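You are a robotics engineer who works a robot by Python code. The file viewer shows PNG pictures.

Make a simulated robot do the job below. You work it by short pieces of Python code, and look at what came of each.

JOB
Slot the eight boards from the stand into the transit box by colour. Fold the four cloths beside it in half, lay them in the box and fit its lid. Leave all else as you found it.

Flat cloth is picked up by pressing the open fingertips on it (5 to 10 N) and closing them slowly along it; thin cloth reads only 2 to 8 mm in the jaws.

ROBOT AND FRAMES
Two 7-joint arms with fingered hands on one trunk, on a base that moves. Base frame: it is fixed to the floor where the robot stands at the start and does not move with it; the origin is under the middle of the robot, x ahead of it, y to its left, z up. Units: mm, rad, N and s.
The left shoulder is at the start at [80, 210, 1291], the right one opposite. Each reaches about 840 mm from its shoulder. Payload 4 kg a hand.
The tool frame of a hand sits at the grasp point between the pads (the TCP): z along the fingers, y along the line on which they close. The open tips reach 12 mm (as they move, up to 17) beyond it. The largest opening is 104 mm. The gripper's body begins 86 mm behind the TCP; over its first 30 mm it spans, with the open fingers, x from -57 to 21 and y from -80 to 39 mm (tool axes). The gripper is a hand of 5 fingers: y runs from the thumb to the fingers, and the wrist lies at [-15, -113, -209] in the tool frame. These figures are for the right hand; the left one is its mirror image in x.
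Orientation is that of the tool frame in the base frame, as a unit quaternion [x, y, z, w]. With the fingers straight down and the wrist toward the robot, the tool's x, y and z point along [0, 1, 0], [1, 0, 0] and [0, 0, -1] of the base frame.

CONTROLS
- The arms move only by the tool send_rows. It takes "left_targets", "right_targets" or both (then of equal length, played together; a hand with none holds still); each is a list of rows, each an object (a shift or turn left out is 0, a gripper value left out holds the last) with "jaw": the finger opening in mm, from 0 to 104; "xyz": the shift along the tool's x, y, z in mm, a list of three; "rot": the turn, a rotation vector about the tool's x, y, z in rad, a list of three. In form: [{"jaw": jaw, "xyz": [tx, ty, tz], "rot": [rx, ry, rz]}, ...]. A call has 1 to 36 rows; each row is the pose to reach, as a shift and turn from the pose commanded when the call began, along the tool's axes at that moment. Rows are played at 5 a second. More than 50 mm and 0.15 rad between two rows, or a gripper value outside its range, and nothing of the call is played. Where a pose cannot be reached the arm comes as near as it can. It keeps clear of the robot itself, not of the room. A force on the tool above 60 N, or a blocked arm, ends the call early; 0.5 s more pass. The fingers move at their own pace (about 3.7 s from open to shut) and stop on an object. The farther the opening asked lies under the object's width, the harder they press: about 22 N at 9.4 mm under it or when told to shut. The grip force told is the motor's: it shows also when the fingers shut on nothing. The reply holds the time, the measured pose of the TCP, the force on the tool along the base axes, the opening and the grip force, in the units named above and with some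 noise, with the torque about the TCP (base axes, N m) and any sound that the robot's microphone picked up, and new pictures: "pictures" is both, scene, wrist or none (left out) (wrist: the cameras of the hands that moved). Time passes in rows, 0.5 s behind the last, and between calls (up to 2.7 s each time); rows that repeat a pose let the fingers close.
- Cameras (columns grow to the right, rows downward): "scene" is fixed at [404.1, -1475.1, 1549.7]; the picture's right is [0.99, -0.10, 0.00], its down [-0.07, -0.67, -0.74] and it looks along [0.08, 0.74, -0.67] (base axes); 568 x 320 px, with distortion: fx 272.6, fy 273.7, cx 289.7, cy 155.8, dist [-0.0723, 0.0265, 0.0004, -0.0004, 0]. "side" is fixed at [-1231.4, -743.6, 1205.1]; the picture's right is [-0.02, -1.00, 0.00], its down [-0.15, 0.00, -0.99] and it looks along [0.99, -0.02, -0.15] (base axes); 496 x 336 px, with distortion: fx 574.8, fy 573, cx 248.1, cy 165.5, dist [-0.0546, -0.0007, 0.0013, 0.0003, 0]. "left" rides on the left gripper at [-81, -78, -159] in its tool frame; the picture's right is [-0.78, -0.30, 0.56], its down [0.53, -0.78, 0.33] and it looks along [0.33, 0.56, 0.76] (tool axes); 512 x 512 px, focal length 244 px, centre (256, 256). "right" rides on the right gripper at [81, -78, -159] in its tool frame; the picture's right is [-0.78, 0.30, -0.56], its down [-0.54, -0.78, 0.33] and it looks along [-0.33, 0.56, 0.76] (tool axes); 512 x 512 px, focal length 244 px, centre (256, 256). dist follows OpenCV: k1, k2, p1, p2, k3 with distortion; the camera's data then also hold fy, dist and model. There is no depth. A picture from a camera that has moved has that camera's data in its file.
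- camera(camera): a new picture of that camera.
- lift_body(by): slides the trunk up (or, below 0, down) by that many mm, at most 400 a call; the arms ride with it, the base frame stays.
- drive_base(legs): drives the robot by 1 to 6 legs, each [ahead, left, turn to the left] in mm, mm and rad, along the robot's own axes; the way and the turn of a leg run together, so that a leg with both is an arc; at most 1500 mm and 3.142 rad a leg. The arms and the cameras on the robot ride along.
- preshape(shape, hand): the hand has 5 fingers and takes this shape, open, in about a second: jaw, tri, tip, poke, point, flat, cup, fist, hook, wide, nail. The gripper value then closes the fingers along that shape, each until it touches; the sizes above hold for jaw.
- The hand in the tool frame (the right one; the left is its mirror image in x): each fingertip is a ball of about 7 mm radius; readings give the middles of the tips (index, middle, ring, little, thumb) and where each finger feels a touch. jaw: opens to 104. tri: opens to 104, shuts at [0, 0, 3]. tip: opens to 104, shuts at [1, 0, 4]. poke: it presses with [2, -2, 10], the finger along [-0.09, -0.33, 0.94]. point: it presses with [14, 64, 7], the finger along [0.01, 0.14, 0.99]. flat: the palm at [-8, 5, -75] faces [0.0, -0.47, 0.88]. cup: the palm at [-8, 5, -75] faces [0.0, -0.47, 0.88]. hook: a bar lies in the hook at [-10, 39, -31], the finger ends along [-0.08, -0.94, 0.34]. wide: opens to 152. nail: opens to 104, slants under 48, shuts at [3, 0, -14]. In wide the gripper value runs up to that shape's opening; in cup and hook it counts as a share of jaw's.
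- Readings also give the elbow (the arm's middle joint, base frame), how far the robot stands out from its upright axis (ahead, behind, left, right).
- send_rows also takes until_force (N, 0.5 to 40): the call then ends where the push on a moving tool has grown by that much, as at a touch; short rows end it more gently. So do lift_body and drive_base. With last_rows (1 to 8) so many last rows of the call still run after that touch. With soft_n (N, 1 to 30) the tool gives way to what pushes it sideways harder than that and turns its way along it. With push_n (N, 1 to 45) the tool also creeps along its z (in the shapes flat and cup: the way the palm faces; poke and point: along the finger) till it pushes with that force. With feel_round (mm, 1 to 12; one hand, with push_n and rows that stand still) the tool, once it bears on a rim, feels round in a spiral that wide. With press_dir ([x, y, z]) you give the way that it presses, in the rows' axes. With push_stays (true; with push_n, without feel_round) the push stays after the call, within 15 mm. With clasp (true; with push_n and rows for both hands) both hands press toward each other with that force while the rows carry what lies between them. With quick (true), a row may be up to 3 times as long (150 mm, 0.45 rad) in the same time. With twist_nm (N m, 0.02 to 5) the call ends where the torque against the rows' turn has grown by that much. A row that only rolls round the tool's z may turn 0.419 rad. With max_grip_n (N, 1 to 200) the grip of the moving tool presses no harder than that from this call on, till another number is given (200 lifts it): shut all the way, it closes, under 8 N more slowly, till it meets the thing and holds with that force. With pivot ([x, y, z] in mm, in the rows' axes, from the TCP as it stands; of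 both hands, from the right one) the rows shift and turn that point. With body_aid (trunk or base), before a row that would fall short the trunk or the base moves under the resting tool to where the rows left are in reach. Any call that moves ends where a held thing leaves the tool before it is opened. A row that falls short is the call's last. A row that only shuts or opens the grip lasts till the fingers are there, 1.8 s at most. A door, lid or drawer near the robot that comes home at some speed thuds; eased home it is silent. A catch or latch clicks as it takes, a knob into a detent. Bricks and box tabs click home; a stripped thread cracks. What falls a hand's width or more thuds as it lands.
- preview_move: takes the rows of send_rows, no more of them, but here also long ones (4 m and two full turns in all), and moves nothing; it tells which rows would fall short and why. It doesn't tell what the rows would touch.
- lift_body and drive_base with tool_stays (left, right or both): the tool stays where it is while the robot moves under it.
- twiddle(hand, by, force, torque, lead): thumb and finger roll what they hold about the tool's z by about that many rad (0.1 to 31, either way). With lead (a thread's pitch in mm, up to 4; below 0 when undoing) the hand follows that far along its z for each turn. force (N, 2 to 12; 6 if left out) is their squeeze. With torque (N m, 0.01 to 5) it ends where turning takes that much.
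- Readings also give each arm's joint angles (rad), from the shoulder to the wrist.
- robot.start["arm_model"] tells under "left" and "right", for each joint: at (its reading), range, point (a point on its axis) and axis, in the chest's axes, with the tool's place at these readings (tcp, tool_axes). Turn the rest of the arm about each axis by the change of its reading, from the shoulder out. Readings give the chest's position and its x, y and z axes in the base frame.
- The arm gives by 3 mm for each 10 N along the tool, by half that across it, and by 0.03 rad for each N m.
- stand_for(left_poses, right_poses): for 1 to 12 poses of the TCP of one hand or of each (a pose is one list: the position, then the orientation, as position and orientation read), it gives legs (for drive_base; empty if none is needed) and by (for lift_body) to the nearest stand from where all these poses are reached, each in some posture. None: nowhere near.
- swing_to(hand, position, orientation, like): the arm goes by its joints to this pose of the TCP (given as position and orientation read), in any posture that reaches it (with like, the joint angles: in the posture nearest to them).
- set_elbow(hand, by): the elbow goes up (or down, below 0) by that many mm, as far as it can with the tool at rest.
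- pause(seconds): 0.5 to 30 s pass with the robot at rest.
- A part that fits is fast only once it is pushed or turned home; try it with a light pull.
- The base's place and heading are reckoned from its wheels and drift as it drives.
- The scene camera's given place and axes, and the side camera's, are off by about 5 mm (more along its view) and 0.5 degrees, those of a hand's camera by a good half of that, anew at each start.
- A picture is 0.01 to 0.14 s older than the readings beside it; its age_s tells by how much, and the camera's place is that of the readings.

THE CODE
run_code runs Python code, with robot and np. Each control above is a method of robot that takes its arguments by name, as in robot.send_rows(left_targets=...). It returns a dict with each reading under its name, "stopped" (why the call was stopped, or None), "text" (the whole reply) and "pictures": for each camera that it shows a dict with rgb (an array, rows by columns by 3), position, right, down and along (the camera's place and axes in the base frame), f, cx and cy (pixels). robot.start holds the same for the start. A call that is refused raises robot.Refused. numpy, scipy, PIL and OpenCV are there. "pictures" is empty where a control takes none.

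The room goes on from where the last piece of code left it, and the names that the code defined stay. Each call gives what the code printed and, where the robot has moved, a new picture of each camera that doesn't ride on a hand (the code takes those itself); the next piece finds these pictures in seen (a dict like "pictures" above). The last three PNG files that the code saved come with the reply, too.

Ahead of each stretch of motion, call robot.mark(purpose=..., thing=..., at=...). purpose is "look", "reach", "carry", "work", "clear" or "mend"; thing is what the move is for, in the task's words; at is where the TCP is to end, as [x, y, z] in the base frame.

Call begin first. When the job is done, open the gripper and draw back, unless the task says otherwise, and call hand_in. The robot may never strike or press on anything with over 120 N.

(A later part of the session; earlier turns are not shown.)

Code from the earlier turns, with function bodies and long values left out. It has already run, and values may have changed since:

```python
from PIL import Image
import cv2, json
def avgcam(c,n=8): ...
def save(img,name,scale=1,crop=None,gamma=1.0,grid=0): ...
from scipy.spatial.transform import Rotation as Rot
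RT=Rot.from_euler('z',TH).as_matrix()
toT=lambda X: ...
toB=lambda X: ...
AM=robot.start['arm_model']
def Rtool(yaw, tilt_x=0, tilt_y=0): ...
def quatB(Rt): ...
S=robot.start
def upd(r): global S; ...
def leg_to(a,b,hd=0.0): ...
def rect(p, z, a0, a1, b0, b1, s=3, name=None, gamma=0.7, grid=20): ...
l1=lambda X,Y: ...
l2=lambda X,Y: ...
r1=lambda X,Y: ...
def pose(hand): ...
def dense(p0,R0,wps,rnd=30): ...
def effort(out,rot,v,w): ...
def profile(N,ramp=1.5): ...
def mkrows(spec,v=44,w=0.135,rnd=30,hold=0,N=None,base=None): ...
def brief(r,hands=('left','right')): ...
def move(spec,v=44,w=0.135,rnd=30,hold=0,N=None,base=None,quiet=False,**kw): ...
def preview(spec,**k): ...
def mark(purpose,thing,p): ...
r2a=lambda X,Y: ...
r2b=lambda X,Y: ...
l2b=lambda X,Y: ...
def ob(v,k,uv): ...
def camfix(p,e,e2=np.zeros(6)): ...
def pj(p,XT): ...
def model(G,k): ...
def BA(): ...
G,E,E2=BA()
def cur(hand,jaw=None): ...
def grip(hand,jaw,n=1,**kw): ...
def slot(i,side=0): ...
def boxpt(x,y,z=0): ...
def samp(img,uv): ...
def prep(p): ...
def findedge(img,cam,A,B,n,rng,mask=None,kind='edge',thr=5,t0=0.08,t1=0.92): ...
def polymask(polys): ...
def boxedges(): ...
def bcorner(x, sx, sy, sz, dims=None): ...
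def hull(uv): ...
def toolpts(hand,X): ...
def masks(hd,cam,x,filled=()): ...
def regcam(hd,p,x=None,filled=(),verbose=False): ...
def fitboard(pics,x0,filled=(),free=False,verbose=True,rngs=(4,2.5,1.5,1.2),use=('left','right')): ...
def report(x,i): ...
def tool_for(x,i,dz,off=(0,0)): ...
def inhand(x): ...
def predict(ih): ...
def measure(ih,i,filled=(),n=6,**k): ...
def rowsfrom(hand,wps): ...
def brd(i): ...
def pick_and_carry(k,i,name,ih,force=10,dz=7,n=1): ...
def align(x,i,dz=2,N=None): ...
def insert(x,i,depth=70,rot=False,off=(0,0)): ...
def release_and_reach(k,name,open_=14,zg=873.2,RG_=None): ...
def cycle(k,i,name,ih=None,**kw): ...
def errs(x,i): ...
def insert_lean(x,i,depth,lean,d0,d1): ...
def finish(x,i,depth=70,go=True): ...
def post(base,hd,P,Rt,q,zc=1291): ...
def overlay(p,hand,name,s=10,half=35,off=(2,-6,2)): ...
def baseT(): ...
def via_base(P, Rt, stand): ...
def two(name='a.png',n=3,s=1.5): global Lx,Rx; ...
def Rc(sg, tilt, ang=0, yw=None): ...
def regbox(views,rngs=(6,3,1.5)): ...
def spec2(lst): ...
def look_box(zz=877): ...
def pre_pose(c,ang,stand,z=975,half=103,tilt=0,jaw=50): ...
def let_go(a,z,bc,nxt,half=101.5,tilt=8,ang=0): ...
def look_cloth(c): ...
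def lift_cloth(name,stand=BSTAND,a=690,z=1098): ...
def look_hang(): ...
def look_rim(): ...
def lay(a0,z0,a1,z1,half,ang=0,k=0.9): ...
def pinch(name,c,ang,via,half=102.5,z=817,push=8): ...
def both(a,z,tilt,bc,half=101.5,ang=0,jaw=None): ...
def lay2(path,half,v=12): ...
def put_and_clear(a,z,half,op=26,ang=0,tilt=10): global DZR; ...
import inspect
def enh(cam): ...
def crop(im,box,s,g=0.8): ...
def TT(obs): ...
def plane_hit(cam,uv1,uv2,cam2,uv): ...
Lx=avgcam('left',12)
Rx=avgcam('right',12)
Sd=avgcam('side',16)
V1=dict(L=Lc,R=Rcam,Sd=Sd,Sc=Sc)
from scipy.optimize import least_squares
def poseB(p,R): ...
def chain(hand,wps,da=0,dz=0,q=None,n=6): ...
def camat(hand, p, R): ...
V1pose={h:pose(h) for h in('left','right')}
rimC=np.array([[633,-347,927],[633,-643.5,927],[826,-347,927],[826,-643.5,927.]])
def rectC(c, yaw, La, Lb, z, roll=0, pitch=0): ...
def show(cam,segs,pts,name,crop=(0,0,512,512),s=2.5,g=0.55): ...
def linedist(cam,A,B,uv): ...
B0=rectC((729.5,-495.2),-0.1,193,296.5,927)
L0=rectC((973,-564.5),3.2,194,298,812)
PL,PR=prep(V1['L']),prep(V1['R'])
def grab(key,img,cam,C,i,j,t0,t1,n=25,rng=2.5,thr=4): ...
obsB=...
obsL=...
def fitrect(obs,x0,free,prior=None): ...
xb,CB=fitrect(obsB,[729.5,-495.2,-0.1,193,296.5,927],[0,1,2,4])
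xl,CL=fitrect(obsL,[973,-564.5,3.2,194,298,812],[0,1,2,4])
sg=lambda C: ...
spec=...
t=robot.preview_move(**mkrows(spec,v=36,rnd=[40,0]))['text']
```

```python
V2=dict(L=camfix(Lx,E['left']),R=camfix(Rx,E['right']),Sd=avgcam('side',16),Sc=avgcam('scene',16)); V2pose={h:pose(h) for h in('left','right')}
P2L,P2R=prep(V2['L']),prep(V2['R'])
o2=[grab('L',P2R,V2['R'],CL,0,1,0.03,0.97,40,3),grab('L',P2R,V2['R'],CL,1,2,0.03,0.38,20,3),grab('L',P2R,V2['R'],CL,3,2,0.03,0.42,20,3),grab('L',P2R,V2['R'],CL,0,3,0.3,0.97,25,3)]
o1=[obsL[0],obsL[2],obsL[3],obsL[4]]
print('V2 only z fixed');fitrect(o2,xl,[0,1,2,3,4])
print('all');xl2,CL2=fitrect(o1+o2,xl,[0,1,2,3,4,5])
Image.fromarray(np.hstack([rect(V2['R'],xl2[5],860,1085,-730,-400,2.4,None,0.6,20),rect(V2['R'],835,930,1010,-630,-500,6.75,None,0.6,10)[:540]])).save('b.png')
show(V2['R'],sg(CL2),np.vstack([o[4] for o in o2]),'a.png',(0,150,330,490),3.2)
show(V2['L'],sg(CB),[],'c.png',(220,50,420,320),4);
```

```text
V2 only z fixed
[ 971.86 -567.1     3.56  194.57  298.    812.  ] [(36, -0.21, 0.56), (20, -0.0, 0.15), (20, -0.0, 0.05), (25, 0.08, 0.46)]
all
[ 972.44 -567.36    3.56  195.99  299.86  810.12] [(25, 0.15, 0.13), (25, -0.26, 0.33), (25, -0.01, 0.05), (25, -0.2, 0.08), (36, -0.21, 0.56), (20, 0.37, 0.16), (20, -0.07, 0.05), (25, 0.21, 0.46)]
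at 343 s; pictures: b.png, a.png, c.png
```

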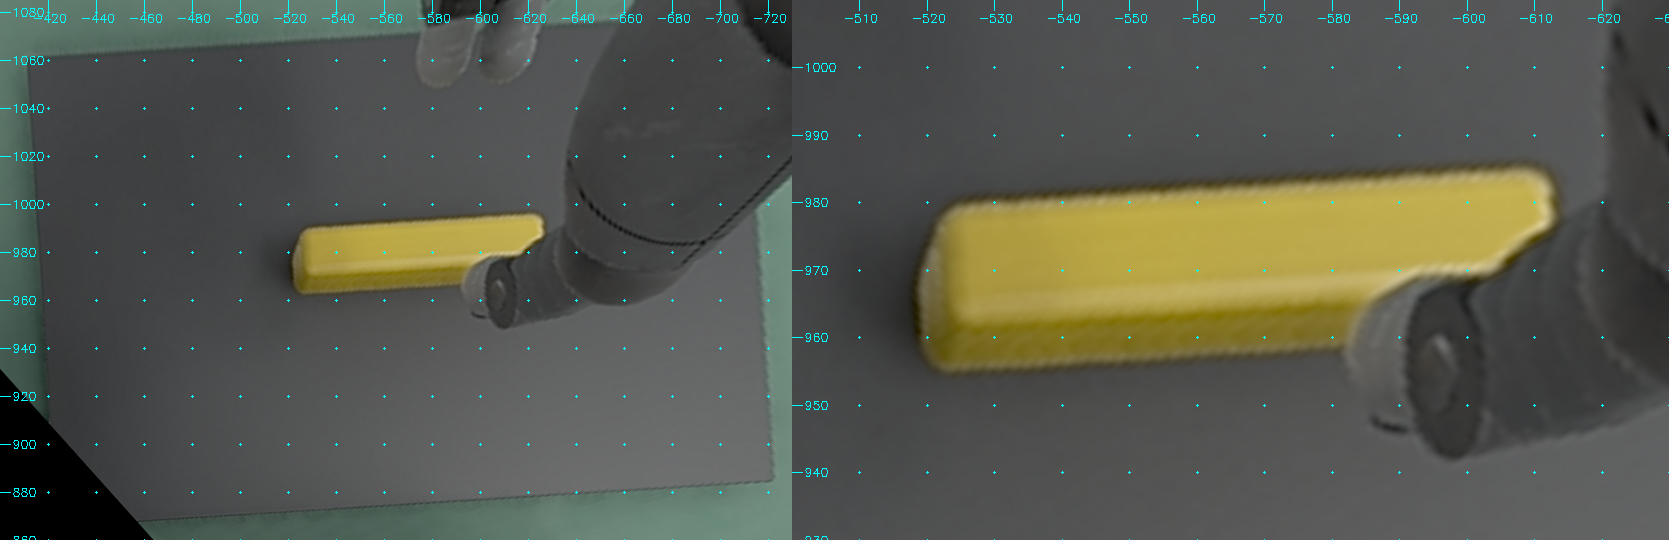

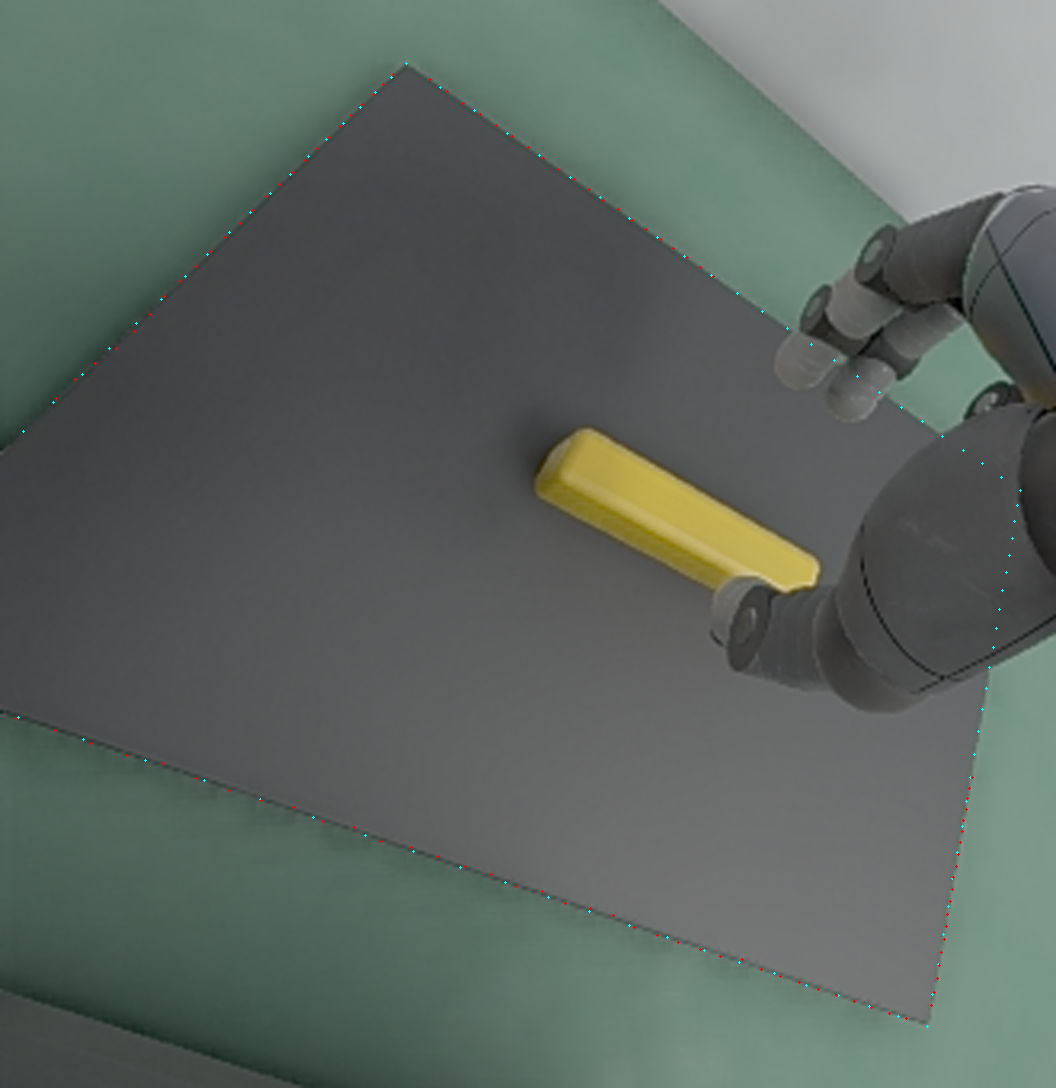

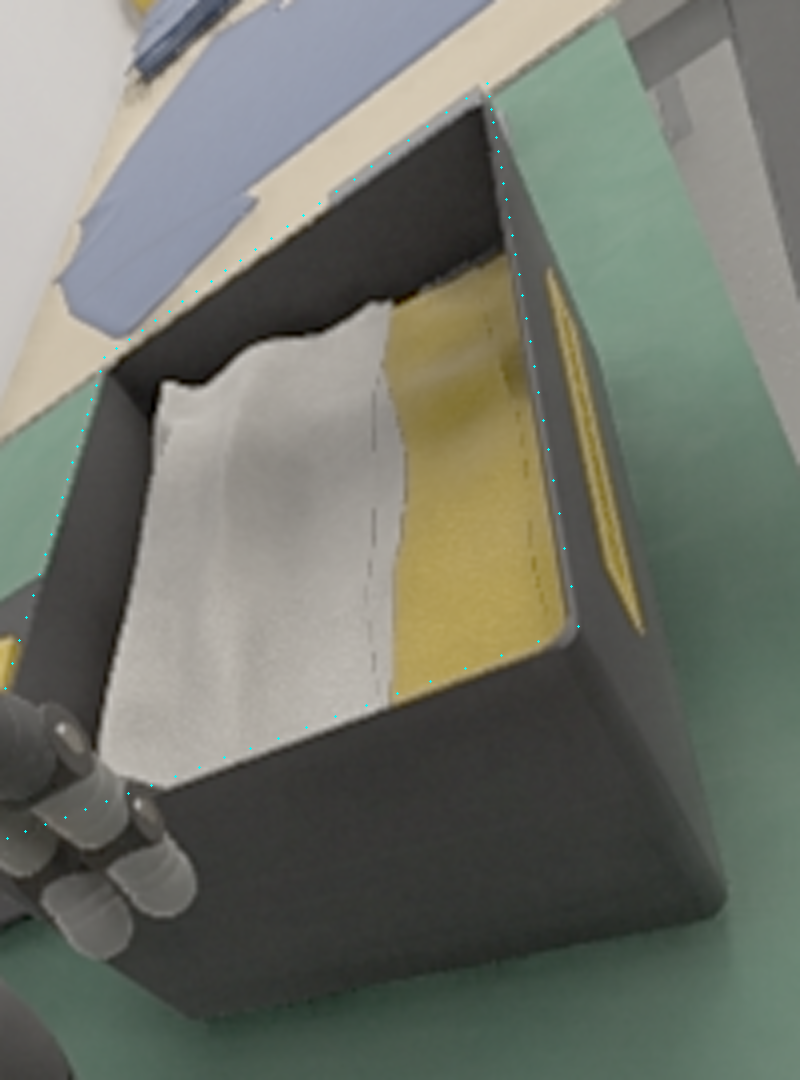

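```python
GP=np.array([972.3,-567.4,824.8]); GR=Rtool(3.56)
mark('reach','lid',GP)
r=move({'right':[(GP+[0,0,35],GR,36),(GP,GR,36)]},v=22,rnd=[5,0])
print('err',pose('right')[0]-GP, np.degrees(Rot.from_matrix(pose('right')[1]@GR.T).as_rotvec()))
if not r['stopped'] and abs(S['right_contact_force'][2])<8:
    r=upd(robot.send_rows(right_targets=[{'jaw':0}]*3,max_grip_n=200)); brief(r,['right']); print(S['text'])
two(n=10)
```

```text
t=344.3 stopped=None
 right p=[ 971.8 -567.6  824.3] y=[0.998, 0.063, -0.006] z=[-0.006, 0.001, -1.0] F=[-0.9  0.3 -0.3] gap=36.6 grip=0.1
   right joints allow a turn about the tool's z of: [0.873, -0.524]
err [-0.52 -0.21 -0.5 ] [0.08 0.35 0.08]
t=346.8 stopped=None
 right p=[ 972.2 -567.6  824.2] y=[0.998, 0.063, -0.004] z=[-0.004, 0.0, -1.0] F=[0.1 1.2 0. ] gap=0.0 grip=14.2
   right joints allow a turn about the tool's z of: [0.873, -0.524]
t: 346.8
left_position: [545.4, -534.9, 945.7]
left_orientation: [0.991, -0.034, -0.004, 0.13]
left_contact_force: [-0.5, 1.9, 0.7]
left_mean force: [-0.45, 1.82, 0.78]
left_torque: [-0.24, 0.04, 0.02]
left_finger_gap: 39.8
left_grasp_force: 0.1
left_shape: tri
left_fingertips: [[-8.8, 26.7, 4.2], [9.6, 27.1, 3.9], [25.1, -7.8, -54.1], [36.0, -8.0, -61.8], [0.2, -27.3, 2.6]]
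left_joint angles: [0.367, 0.454, 0.0, 1.682, 0.988, -1.911, -1.117]
left_elbow: [326.0, -358.0, 943.0]
right_position: [657.3, -914.0, 824.2]
right_orientation: [0.821, 0.571, -0.001, -0.002]
right_contact_force: [0.6, 1.0, 0.0]
right_mean force: [-0.87, 0.84, -0.02]
right_torque: [-0.1, -0.28, 0.08]
right_finger_gap: 0.0
right_grasp_force: 14.2
right_shape: tri
right_fingertips: [[9.1, 3.8, 3.7], [-10.1, 1.3, 4.4], [-24.0, -6.7, -60.8], [-35.7, -7.2, -66.8], [0.9, -1.7, 1.5]]
right_joint angles: [0.204, 1.21, -1.555, 0.623, 0.993, -0.712, 0.578]
right_elbow: [255.0, -915.0, 1115.0]
right joints allow a turn about the tool's z of: [0.873, -0.524]
trunk travel left (down, up): [-596.0, 244.0]
robot x, y, heading: [54.4, -504.5, -0.424]
stands out: [760.0, 270.0, 390.0, 350.0]
chest position: [56.6, -510.7, 1220.9]
chest axes: [[0.9113, -0.4117, -0.0032], [0.4117, 0.9113, -0.0003], [0.003, -0.0011, 1.0]]
at 348 s; pictures: scene, side, a.png
```

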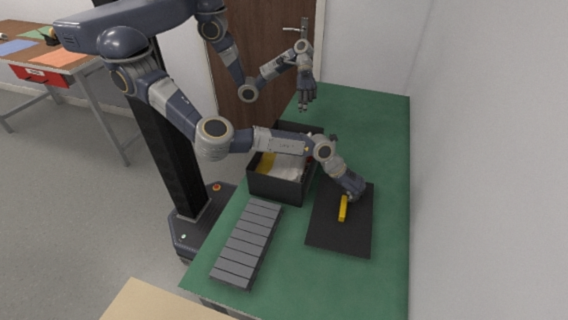

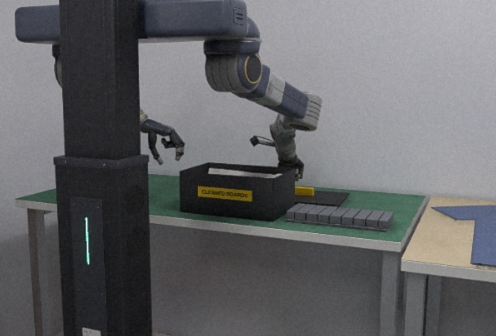

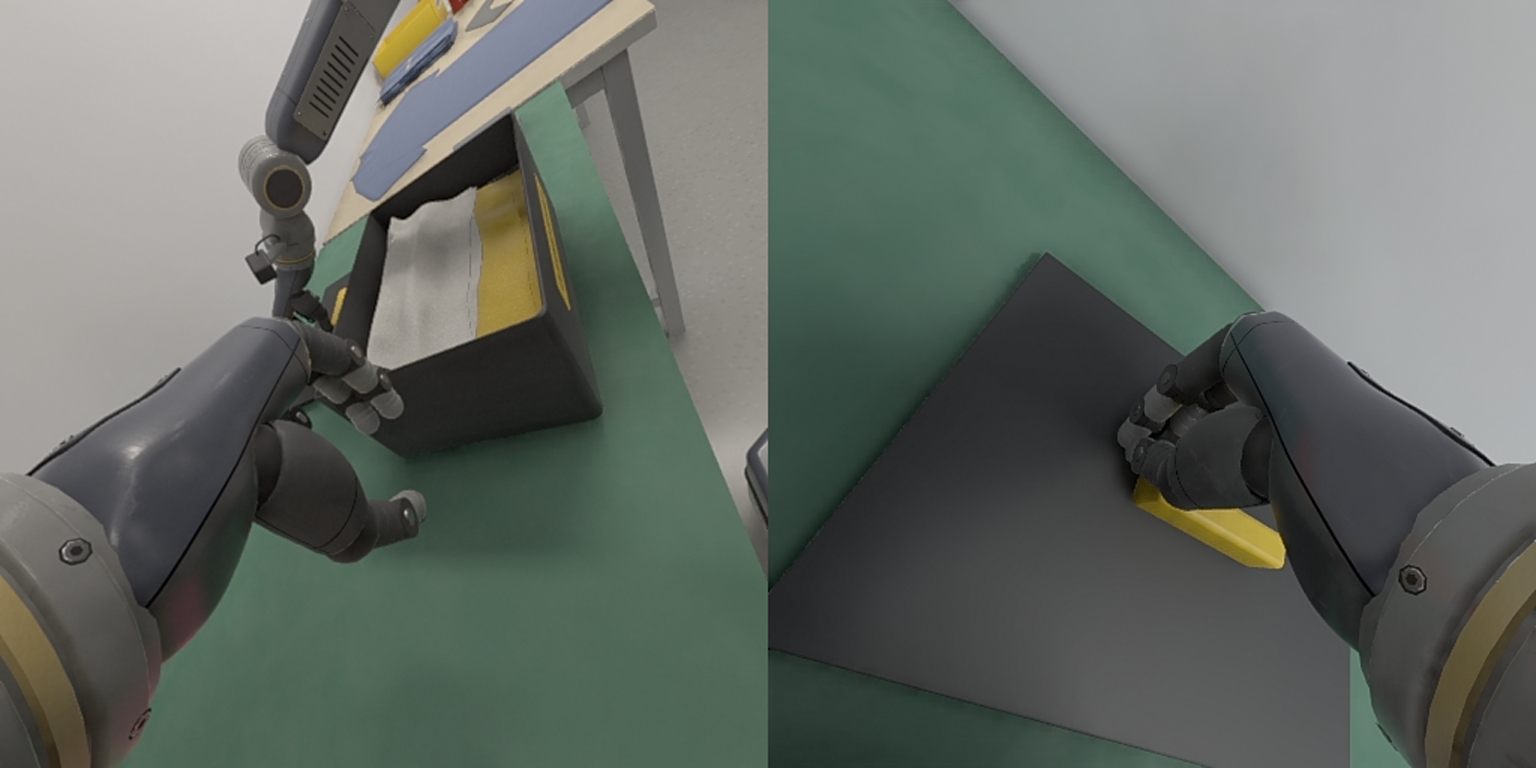

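```python
import types
fs=[k for k,v in globals().items() if isinstance(v,types.FunctionType)]; print(fs)
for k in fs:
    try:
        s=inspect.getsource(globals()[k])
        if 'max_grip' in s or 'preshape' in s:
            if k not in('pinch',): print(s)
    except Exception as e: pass
V3=dict(R=camfix(Rx,E['right']),L=camfix(Lx,E['left']))
rect(V3['R'],811.5,830,1100,-800,-450,3,'b.png',0.6,20)
Sc=avgcam('scene',10); save(Sc['rgb'],'c.png',6,(200,110,420,300),0.8)
save(Rx['rgb'],'a.png',6,(200,230,370,400),0.6)
```

```text
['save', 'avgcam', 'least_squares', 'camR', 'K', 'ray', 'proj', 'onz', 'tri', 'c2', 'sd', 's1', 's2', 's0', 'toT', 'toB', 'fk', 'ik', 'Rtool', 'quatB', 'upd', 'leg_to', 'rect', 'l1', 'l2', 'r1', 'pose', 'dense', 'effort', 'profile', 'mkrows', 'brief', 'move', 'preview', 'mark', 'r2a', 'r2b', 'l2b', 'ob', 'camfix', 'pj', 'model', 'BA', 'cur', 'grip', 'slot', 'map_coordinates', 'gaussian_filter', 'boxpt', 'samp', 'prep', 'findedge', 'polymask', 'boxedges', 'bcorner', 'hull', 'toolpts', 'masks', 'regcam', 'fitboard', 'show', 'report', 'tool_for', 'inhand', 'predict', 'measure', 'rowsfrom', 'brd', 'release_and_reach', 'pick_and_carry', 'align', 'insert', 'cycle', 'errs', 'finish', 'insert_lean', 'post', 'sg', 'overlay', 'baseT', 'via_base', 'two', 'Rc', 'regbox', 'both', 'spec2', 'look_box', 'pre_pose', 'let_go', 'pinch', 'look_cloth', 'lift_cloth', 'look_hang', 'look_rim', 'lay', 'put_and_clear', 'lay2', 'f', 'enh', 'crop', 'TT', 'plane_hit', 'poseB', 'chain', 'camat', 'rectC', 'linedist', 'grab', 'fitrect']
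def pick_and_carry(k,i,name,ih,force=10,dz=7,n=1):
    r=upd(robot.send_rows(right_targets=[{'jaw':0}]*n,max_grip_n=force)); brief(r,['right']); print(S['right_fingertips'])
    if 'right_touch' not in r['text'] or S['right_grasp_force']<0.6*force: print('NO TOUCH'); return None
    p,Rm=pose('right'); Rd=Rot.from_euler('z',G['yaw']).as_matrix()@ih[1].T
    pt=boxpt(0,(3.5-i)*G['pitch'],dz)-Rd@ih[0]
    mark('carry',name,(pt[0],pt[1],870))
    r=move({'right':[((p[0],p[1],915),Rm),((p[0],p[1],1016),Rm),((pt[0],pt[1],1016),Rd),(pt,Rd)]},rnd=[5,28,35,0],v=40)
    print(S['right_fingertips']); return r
at 348 s; pictures: b.png, c.png, a.png
```

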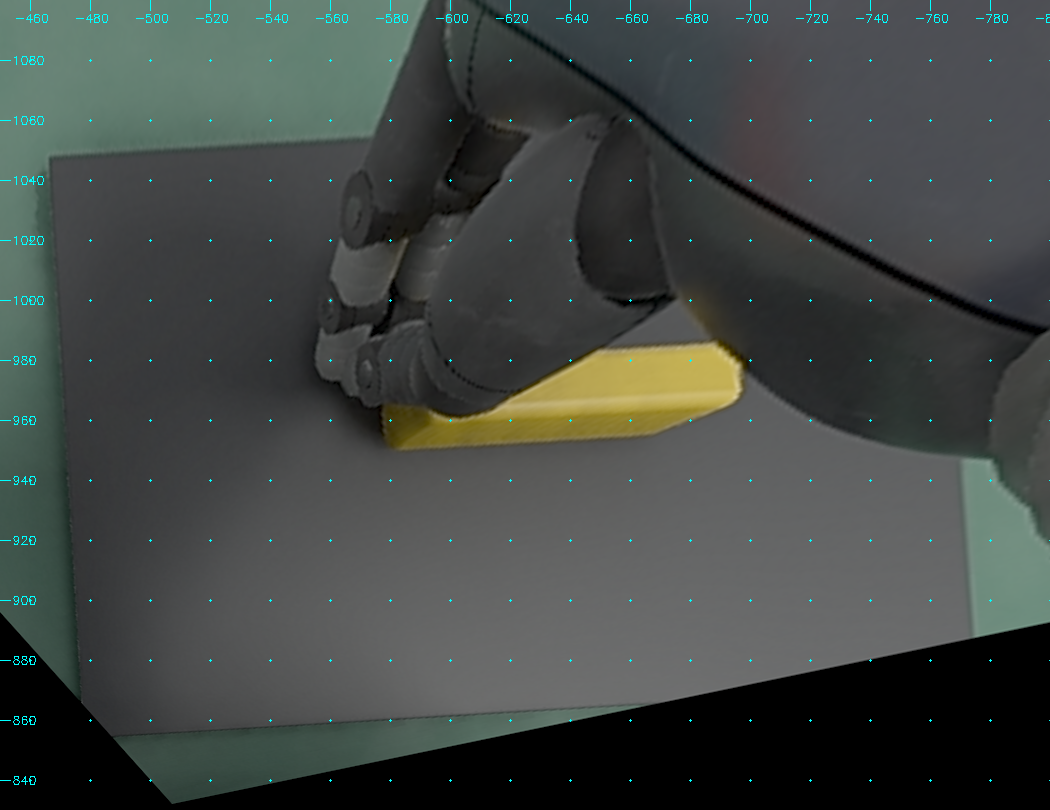

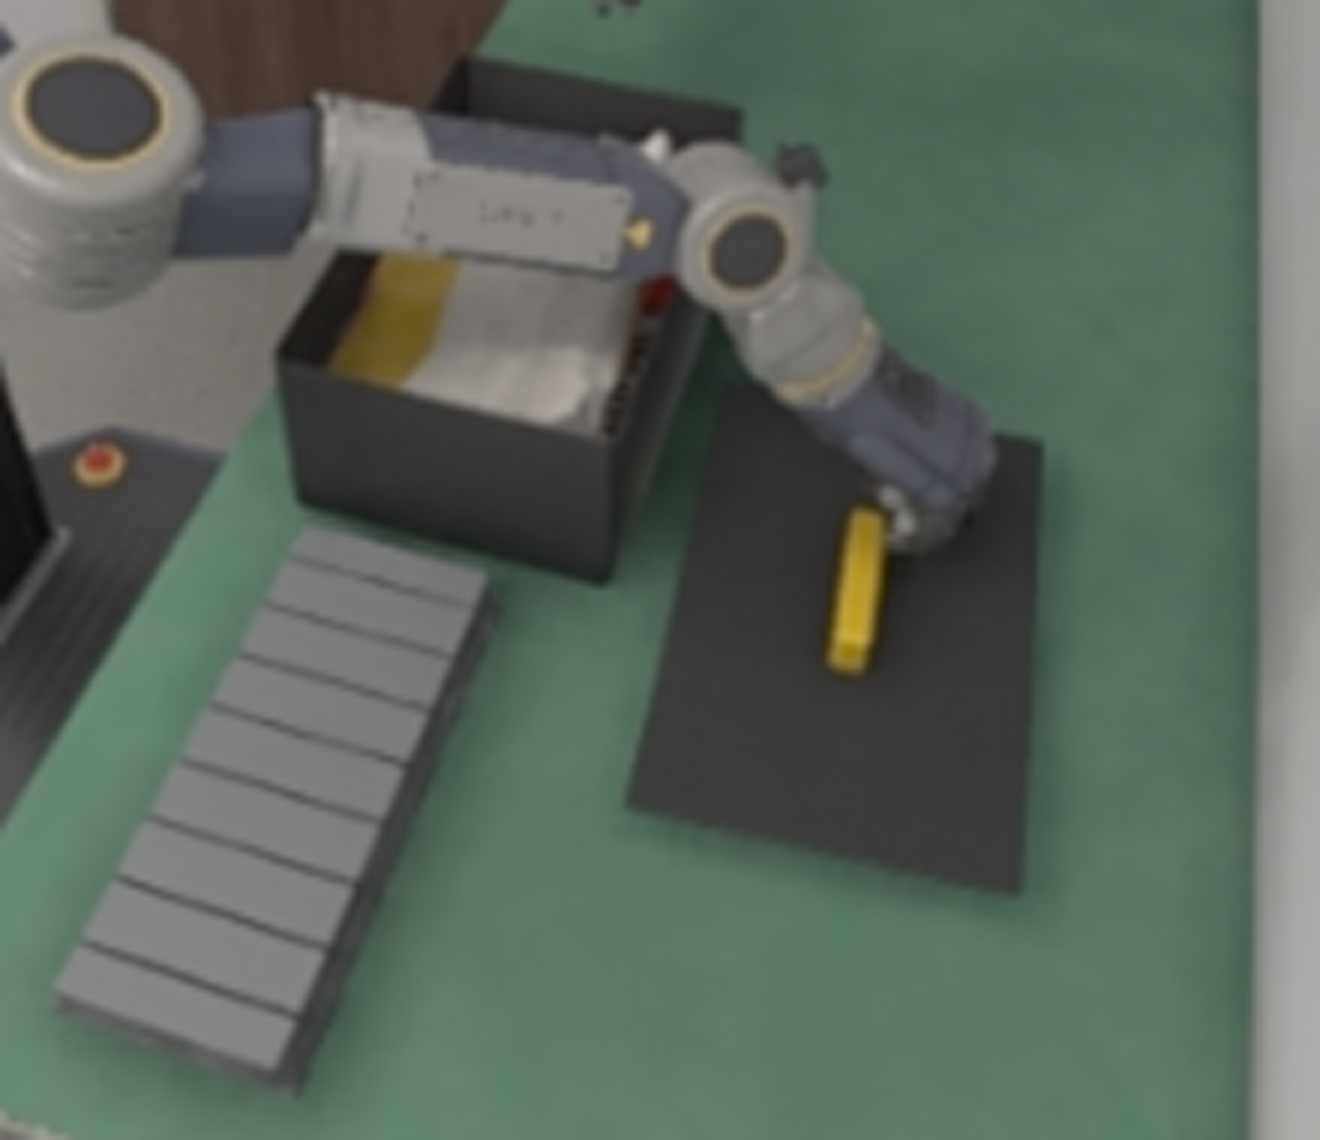

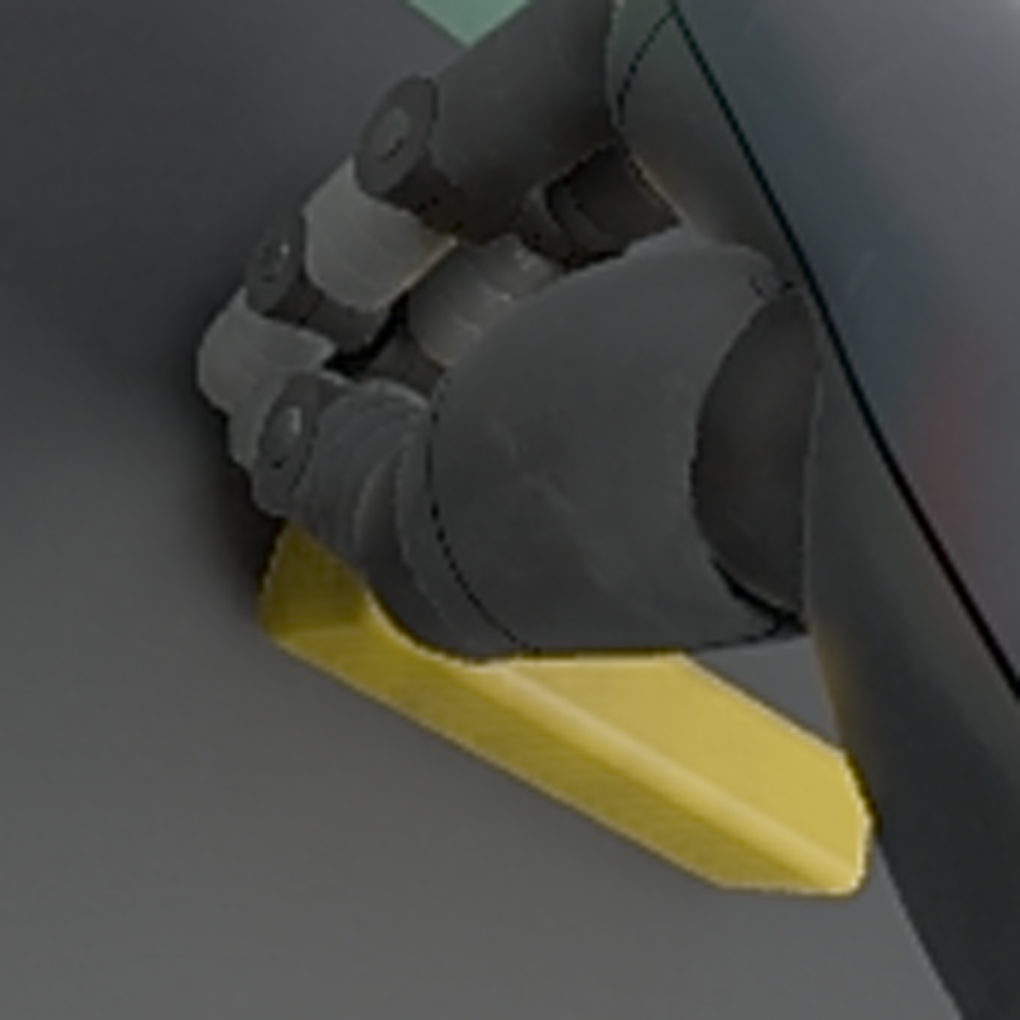

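```python
V3['R']=camfix(avgcam('right',12),E['right']); P3=prep(V3['R'])
C3=rectC((962,-621),3.5,191,298,811.5)
def grabit(key,img,cam,C,i,j,t0,t1,n=25,rng=6): return grab(key,img,cam,C,i,j,t0,t1,n,rng)
o3=[grabit('L',P3,V3['R'],C3,0,1,0.05,0.6,30),grabit('L',P3,V3['R'],C3,1,2,0.1,0.38),grabit('L',P3,V3['R'],C3,3,2,0.03,0.33),grabit('L',P3,V3['R'],C3,0,3,0.1,0.97,30)]
x3,C3=fitrect(o3,[962,-621,3.5,191,298,811.5,0,0],[0,1,2,3,4])
fitrect(o3,[962,-621,3.5,194.6,298,811.5,0,0],[0,1,2,5,6,7])
fitrect(o2,[972,-567,3.5,194.6,298,811.5,0,0],[0,1,2,5,6,7])
show(V3['R'],sg(C3),np.vstack([o[4] for o in o3]),'a.png',(0,150,420,512),2.8)
Sd=avgcam('side',16); Image.fromarray(np.vstack([crop(V2['Sd']['rgb'],(280,165,370,215),14),crop(Sd['rgb'],(280,165,370,215),14)])).save('b.png')
print(pose('right'), toT(np.array(V3['R']['position'])))
```

```text
[ 995.92 -619.31    3.35  121.73  298.46  811.5     0.      0.  ] [(25, 0.26, 1.23), (25, -0.0, 0.06), (29, -0.51, 1.92)]
[ 960.46 -621.1     3.36  194.6   298.    811.24   -0.13    0.31] [(25, 0.28, 1.25), (25, 0.0, 0.04), (29, -0.53, 1.93)]
[ 971.84 -567.02    3.56  194.6   298.    811.93   -0.11   -0.15] [(36, -0.21, 0.56), (20, -0.01, 0.16), (20, 0.0, 0.05), (25, 0.07, 0.45)]
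Traceback (most recent call last):
  File "code106", line 8, in <module>
    show(V3['R'],sg(C3),np.vstack([o[4] for o in o3]),'a.png',(0,150,420,512),2.8)
                        ~~~~~~~~~^^^^^^^^^^^^^^^^^^^^
ValueError: all the input array dimensions except for the concatenation axis must match exactly, but along dimension 1, the array at index 0 has size 0 and the array at index 1 has size 2
at 348 s; pictures: none, as the robot has not moved
```

```python
C3=rectC((958,-621),3.4,191,298,811.5)
o3=[grab('L',P3,V3['R'],C3,0,1,0.08,0.6,30,9,2),grab('L',P3,V3['R'],C3,1,2,0.12,0.36,20,3),grab('L',P3,V3['R'],C3,3,2,0.03,0.33,25,4),grab('L',P3,V3['R'],C3,0,3,0.25,0.97,30,3)]
print([len(o[4]) for o in o3]); o3=[o for o in o3 if len(o[4])]
x3,C3=fitrect(o3,[958,-621,3.5,191,298,811.5,0,0],[0,1,2,3,4])
fitrect(o3,[958,-621,3.5,194.6,298,811.5,0,0],[0,1,2,5,6,7])
show(V3['R'],sg(C3),np.vstack([o[4] for o in o3]),'a.png',(0,150,420,512),2.8)
Sd=avgcam('side',16); Image.fromarray(np.vstack([crop(V2['Sd']['rgb'],(280,165,370,215),14),crop(Sd['rgb'],(280,165,370,215),14)])).save('b.png')
print(pose('right'), toT(np.array(V3['R']['position'])))
```

```text
[30, 20, 25, 28]
[ 959.84 -621.43    3.36  194.09  298.37  811.5     0.      0.  ] [(30, 0.15, 0.65), (20, -0.0, 0.1), (25, -0.0, 0.05), (28, 0.04, 0.41)]
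[ 960.29 -621.23    3.37  194.6   298.    811.47    0.06    0.51] [(30, 0.18, 0.64), (20, 0.0, 0.04), (25, -0.0, 0.07), (28, 0.04, 0.39)]
(array([ 972.23, -567.63,  824.2 ]), array([[-0.06,  1.  , -0.  ],
       [ 1.  ,  0.06,  0.  ],
       [ 0.  , -0.  , -1.  ]])) [ 890.53 -495.67  983.29]
at 348 s; pictures: a.png, b.png
```

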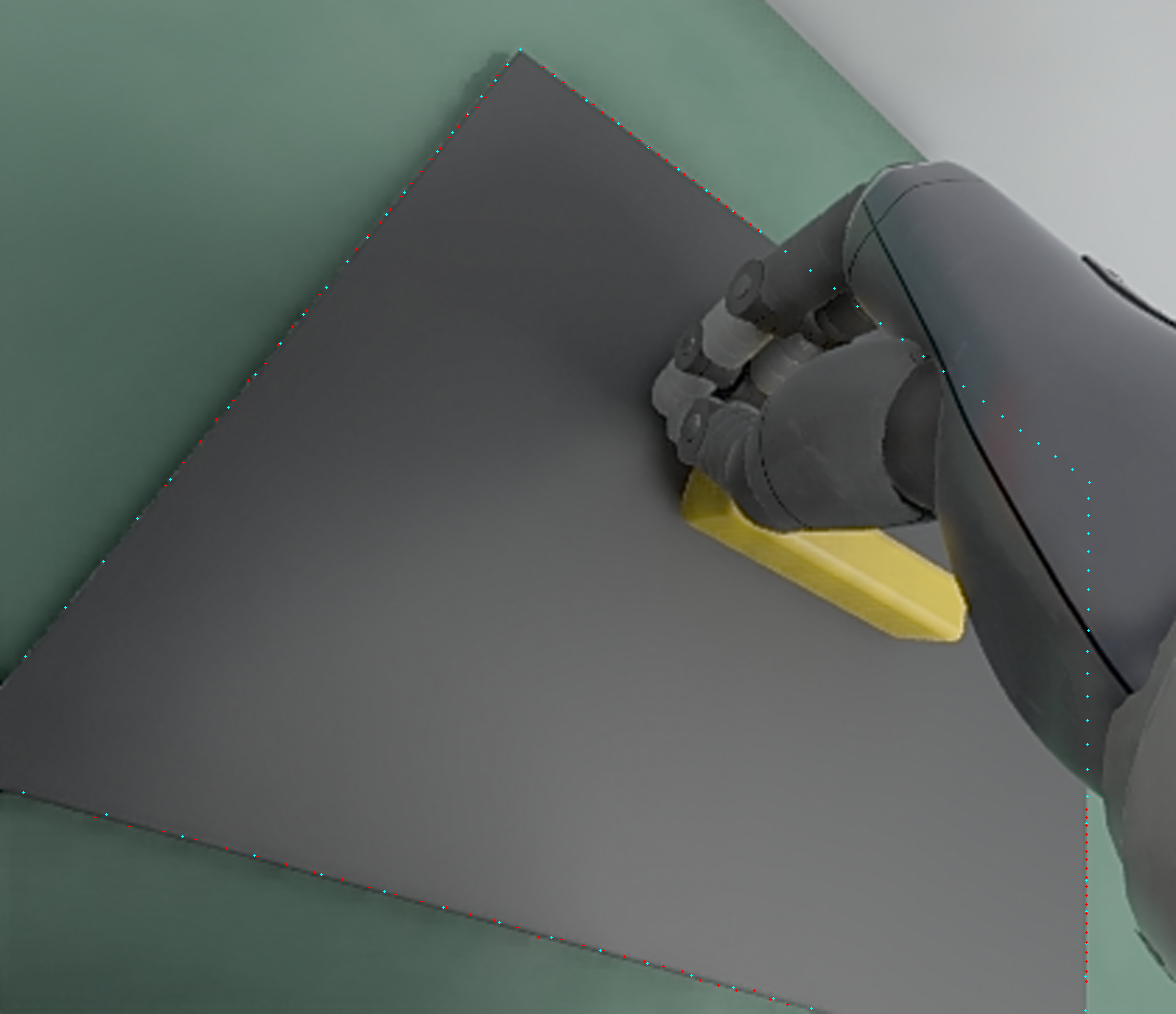

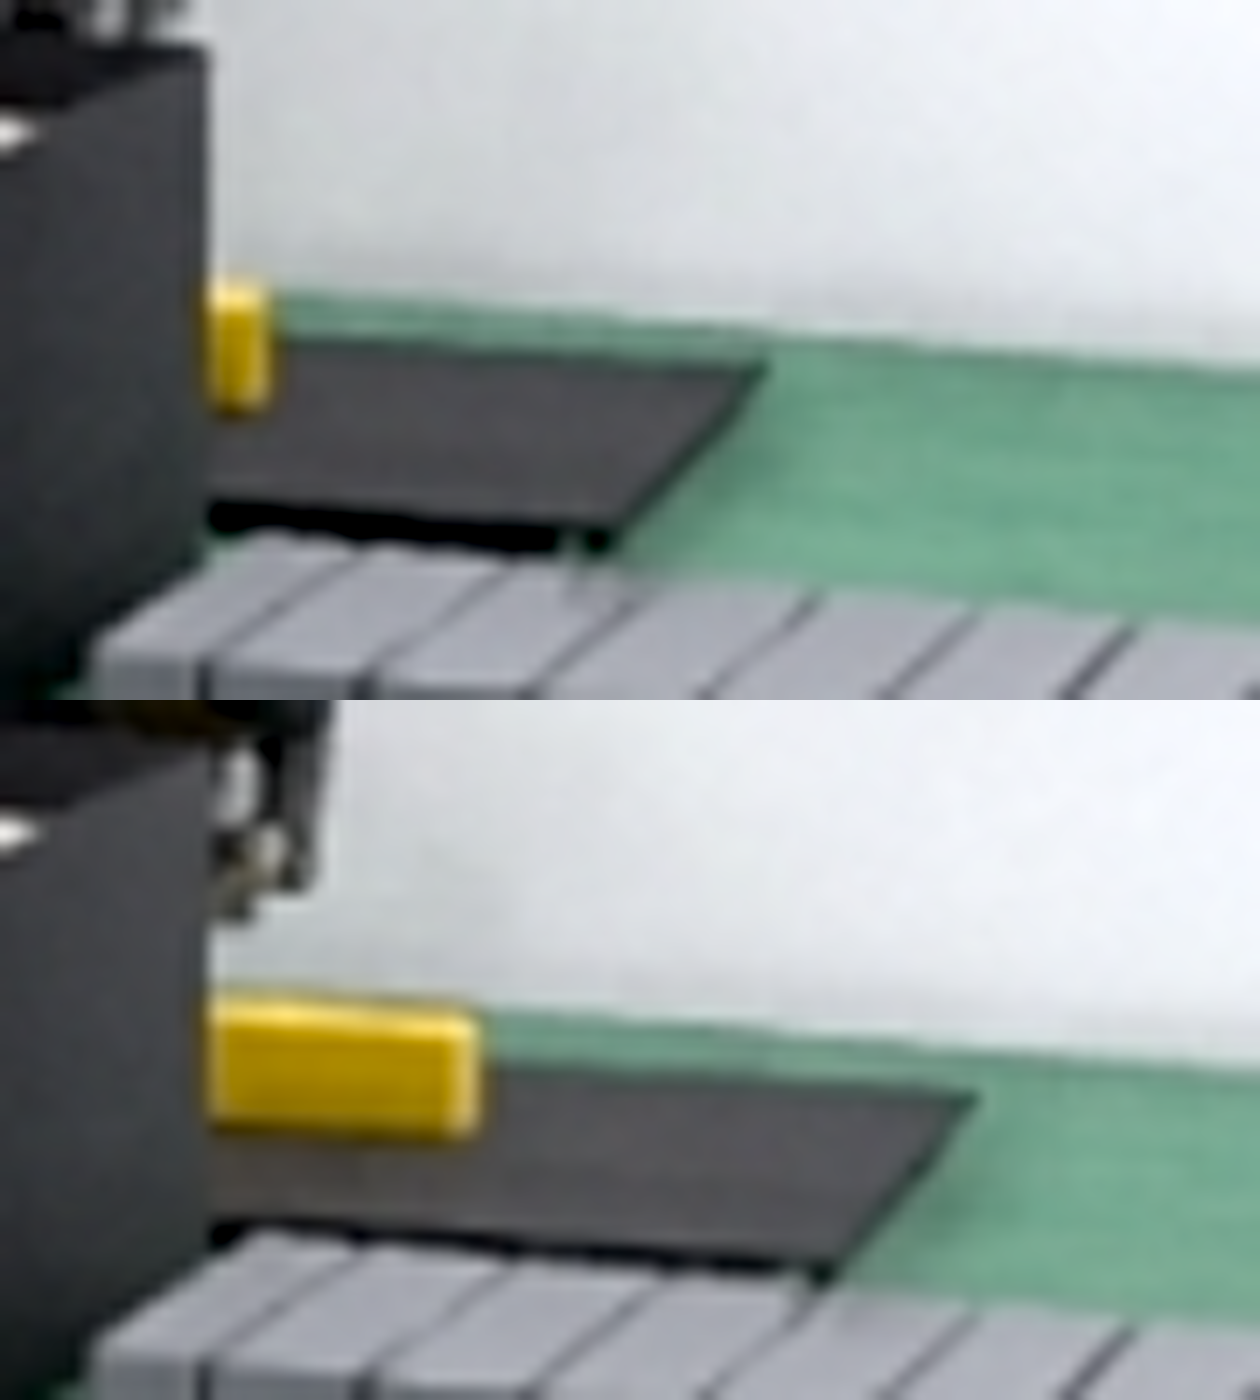

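```python
GP=np.array([960.0,-621.4,828.0]); GR=Rtool(3.36)
mark('mend','lid',GP)
p,R=pose('right')
spec={'right':[(p+[0,3,14],R,None),(p+[0,3,34],R,34),(GP+[0,0,32],GR,34),(GP+[0,0,22],GR,34)]}
r=move(spec,v=15,rnd=[3,12,8,0])
if not r['stopped'] and S['right_finger_gap']>28:
    p,R=pose('right')
    r=upd(robot.send_rows(right_targets=rowsfrom('right',[((p+GP)/2,GR,34),(GP,GR,34)]))); brief(r,['right'])
    print('err',pose('right')[0]-GP, np.degrees(Rot.from_matrix(pose('right')[1]@GR.T).as_rotvec()), S['right_fingertips'])
def lidfit(x0,name='a.png',n=10,rng=3):
    cam=camfix(avgcam('right',n),E['right']); P=prep(cam); x0=list(x0); C=rectC(x0[:2],*x0[2:])
    o=[grab('L',P,cam,C,0,1,0.22,0.78,30,rng,2),grab('L',P,cam,C,1,2,0.05,0.28,20,rng),grab('L',P,cam,C,3,2,0.03,0.42,25,rng),grab('L',P,cam,C,0,3,0.45,0.97,30,rng)]
    o=[q for q in o if len(q[4])>2]; x,C=fitrect(o,x0,[0,1,2]); show(cam,sg(C),np.vstack([q[4] for q in o]),name,(0,100,420,512),2.5); return x,o,cam
xl4,o4,c4=lidfit([959.8,-621.4,3.36,194.1,298.3,811.5,0,0])
```

```text
t=349.6 stopped=None
 right p=[ 959.3 -621.5  849.9] y=[0.998, 0.056, 0.001] z=[0.001, 0.002, -1.0] F=[-0.1  1.3 -0.9] gap=34.2 grip=0.1
   right joints allow a turn about the tool's z of: [1.047, -0.873]
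t=350.4 stopped=None
 right p=[ 960.6 -621.3  827.9] y=[0.998, 0.056, 0.001] z=[0.001, 0.002, -1.0] F=[-0.7  0.3  0.2] gap=34.2 grip=0.1
   right joints allow a turn about the tool's z of: [1.047, -0.873]
err [ 0.56  0.08 -0.1 ] [ 0.1  -0.06 -0.14] [[8.3, 24.0, 5.1], [-7.9, 23.6, 3.7], [-24.8, -6.5, -56.2], [-35.9, -8.4, -61.5], [-0.5, -24.9, 3.0]]
[ 958.94 -621.79    3.59  194.1   298.3   811.5     0.      0.  ] [(30, 0.09, 0.36), (20, -0.05, 0.2), (25, -0.07, 0.05), (30, 0.01, 0.07)]
at 350 s; pictures: scene, side, a.png
```

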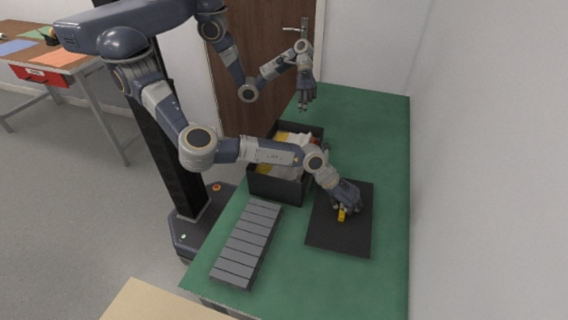

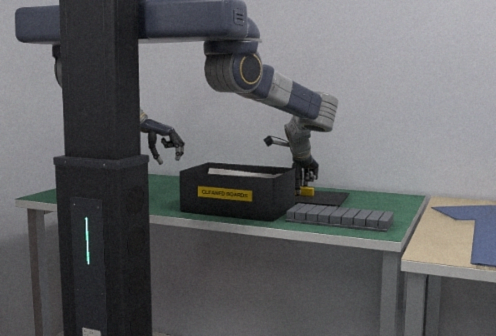

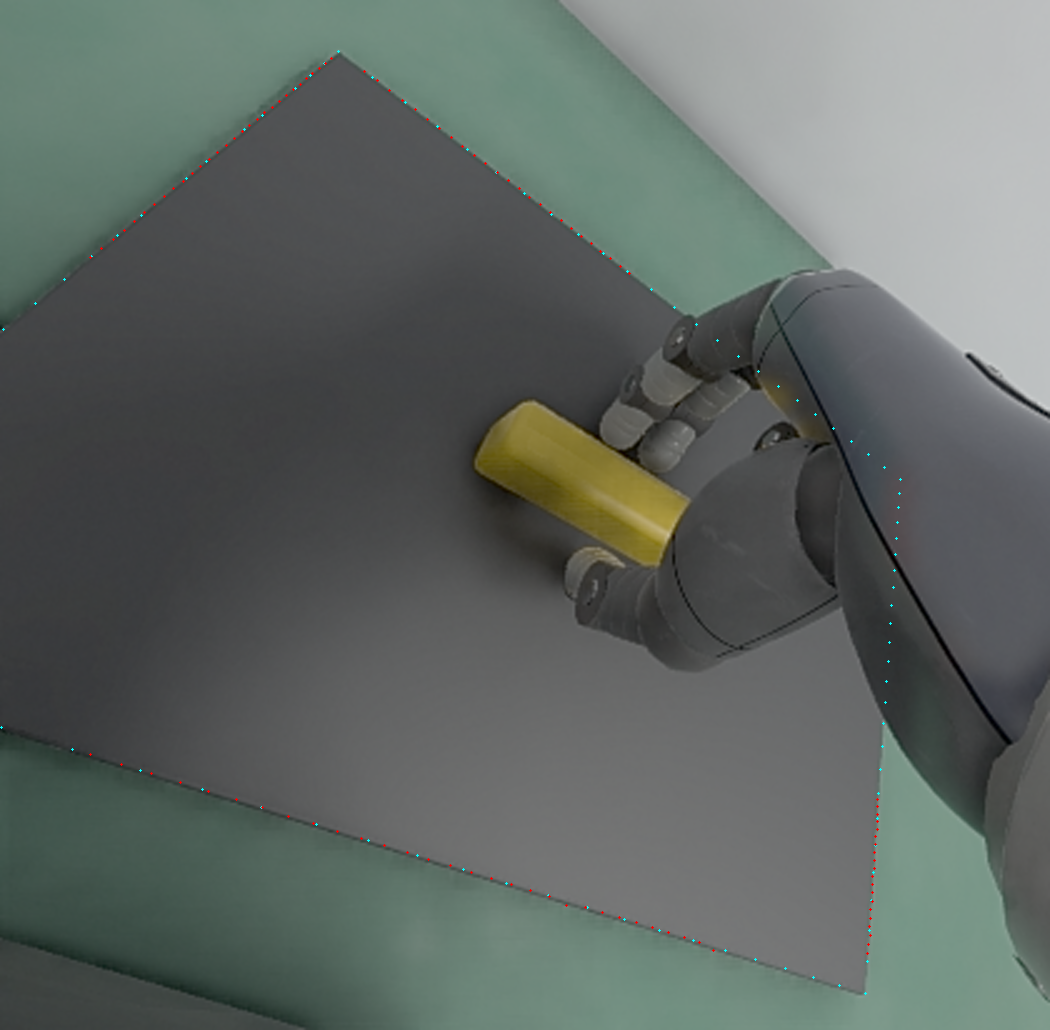

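```python
r=upd(robot.send_rows(right_targets=[{'jaw':0}],max_grip_n=7)); brief(r,['right']); print([l for l in S['text'].split('\n') if 'right' in l or 'sound' in l])
xl5,o5,c5=lidfit(xl4,rng=5)
```

```text
t=352.1 stopped=None
 right p=[ 960.4 -620.9  827.6] y=[0.998, 0.056, 0.001] z=[0.001, 0.002, -1.0] F=[0.3 0.6 0.2] gap=10.2 grip=6.5
   right_touch: [[8.8, 7.4, 4.9], [-8.8, 8.2, 3.8], -, -, [-0.1, -10.3, 2.9]] | right joints allow a turn about the tool's z of: [1.047, -0.873]
['right_position: [624.8, -957.8, 827.6]', 'right_orientation: [0.823, 0.568, 0.001, 0.0]', 'right_contact_force: [0.5, 0.4, 0.2]', 'right_mean force: [0.29, 0.39, 0.2]', 'right_torque: [0.1, -0.2, 0.14]', 'right_finger_gap: 10.2', 'right_grasp_force: 6.5', 'right_shape: tri', 'right_fingertips: [[8.9, 12.4, 4.6], [-9.1, 13.4, 3.3], [-25.3, -6.9, -60.5], [-36.4, -6.9, -65.8], [-0.3, -16.0, 3.3]]', 'right_touch: [[8.8, 7.4, 4.9], [-8.8, 8.2, 3.8], -, -, [-0.1, -10.3, 2.9]]', 'right_joint angles: [0.379, 1.211, -1.597, 0.764, 1.0, -0.707, 0.553]', 'right_elbow: [220.0, -950.0, 1115.0]', "right joints allow a turn about the tool's z of: [1.047, -0.873]"]
[ 958.57 -621.73    3.52  194.1   298.3   811.5     0.      0.  ] [(30, 0.16, 0.59), (20, 0.0, 0.2), (25, 0.02, 0.06), (30, -0.32, 1.1)]
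at 352 s; pictures: scene, side, a.png
```

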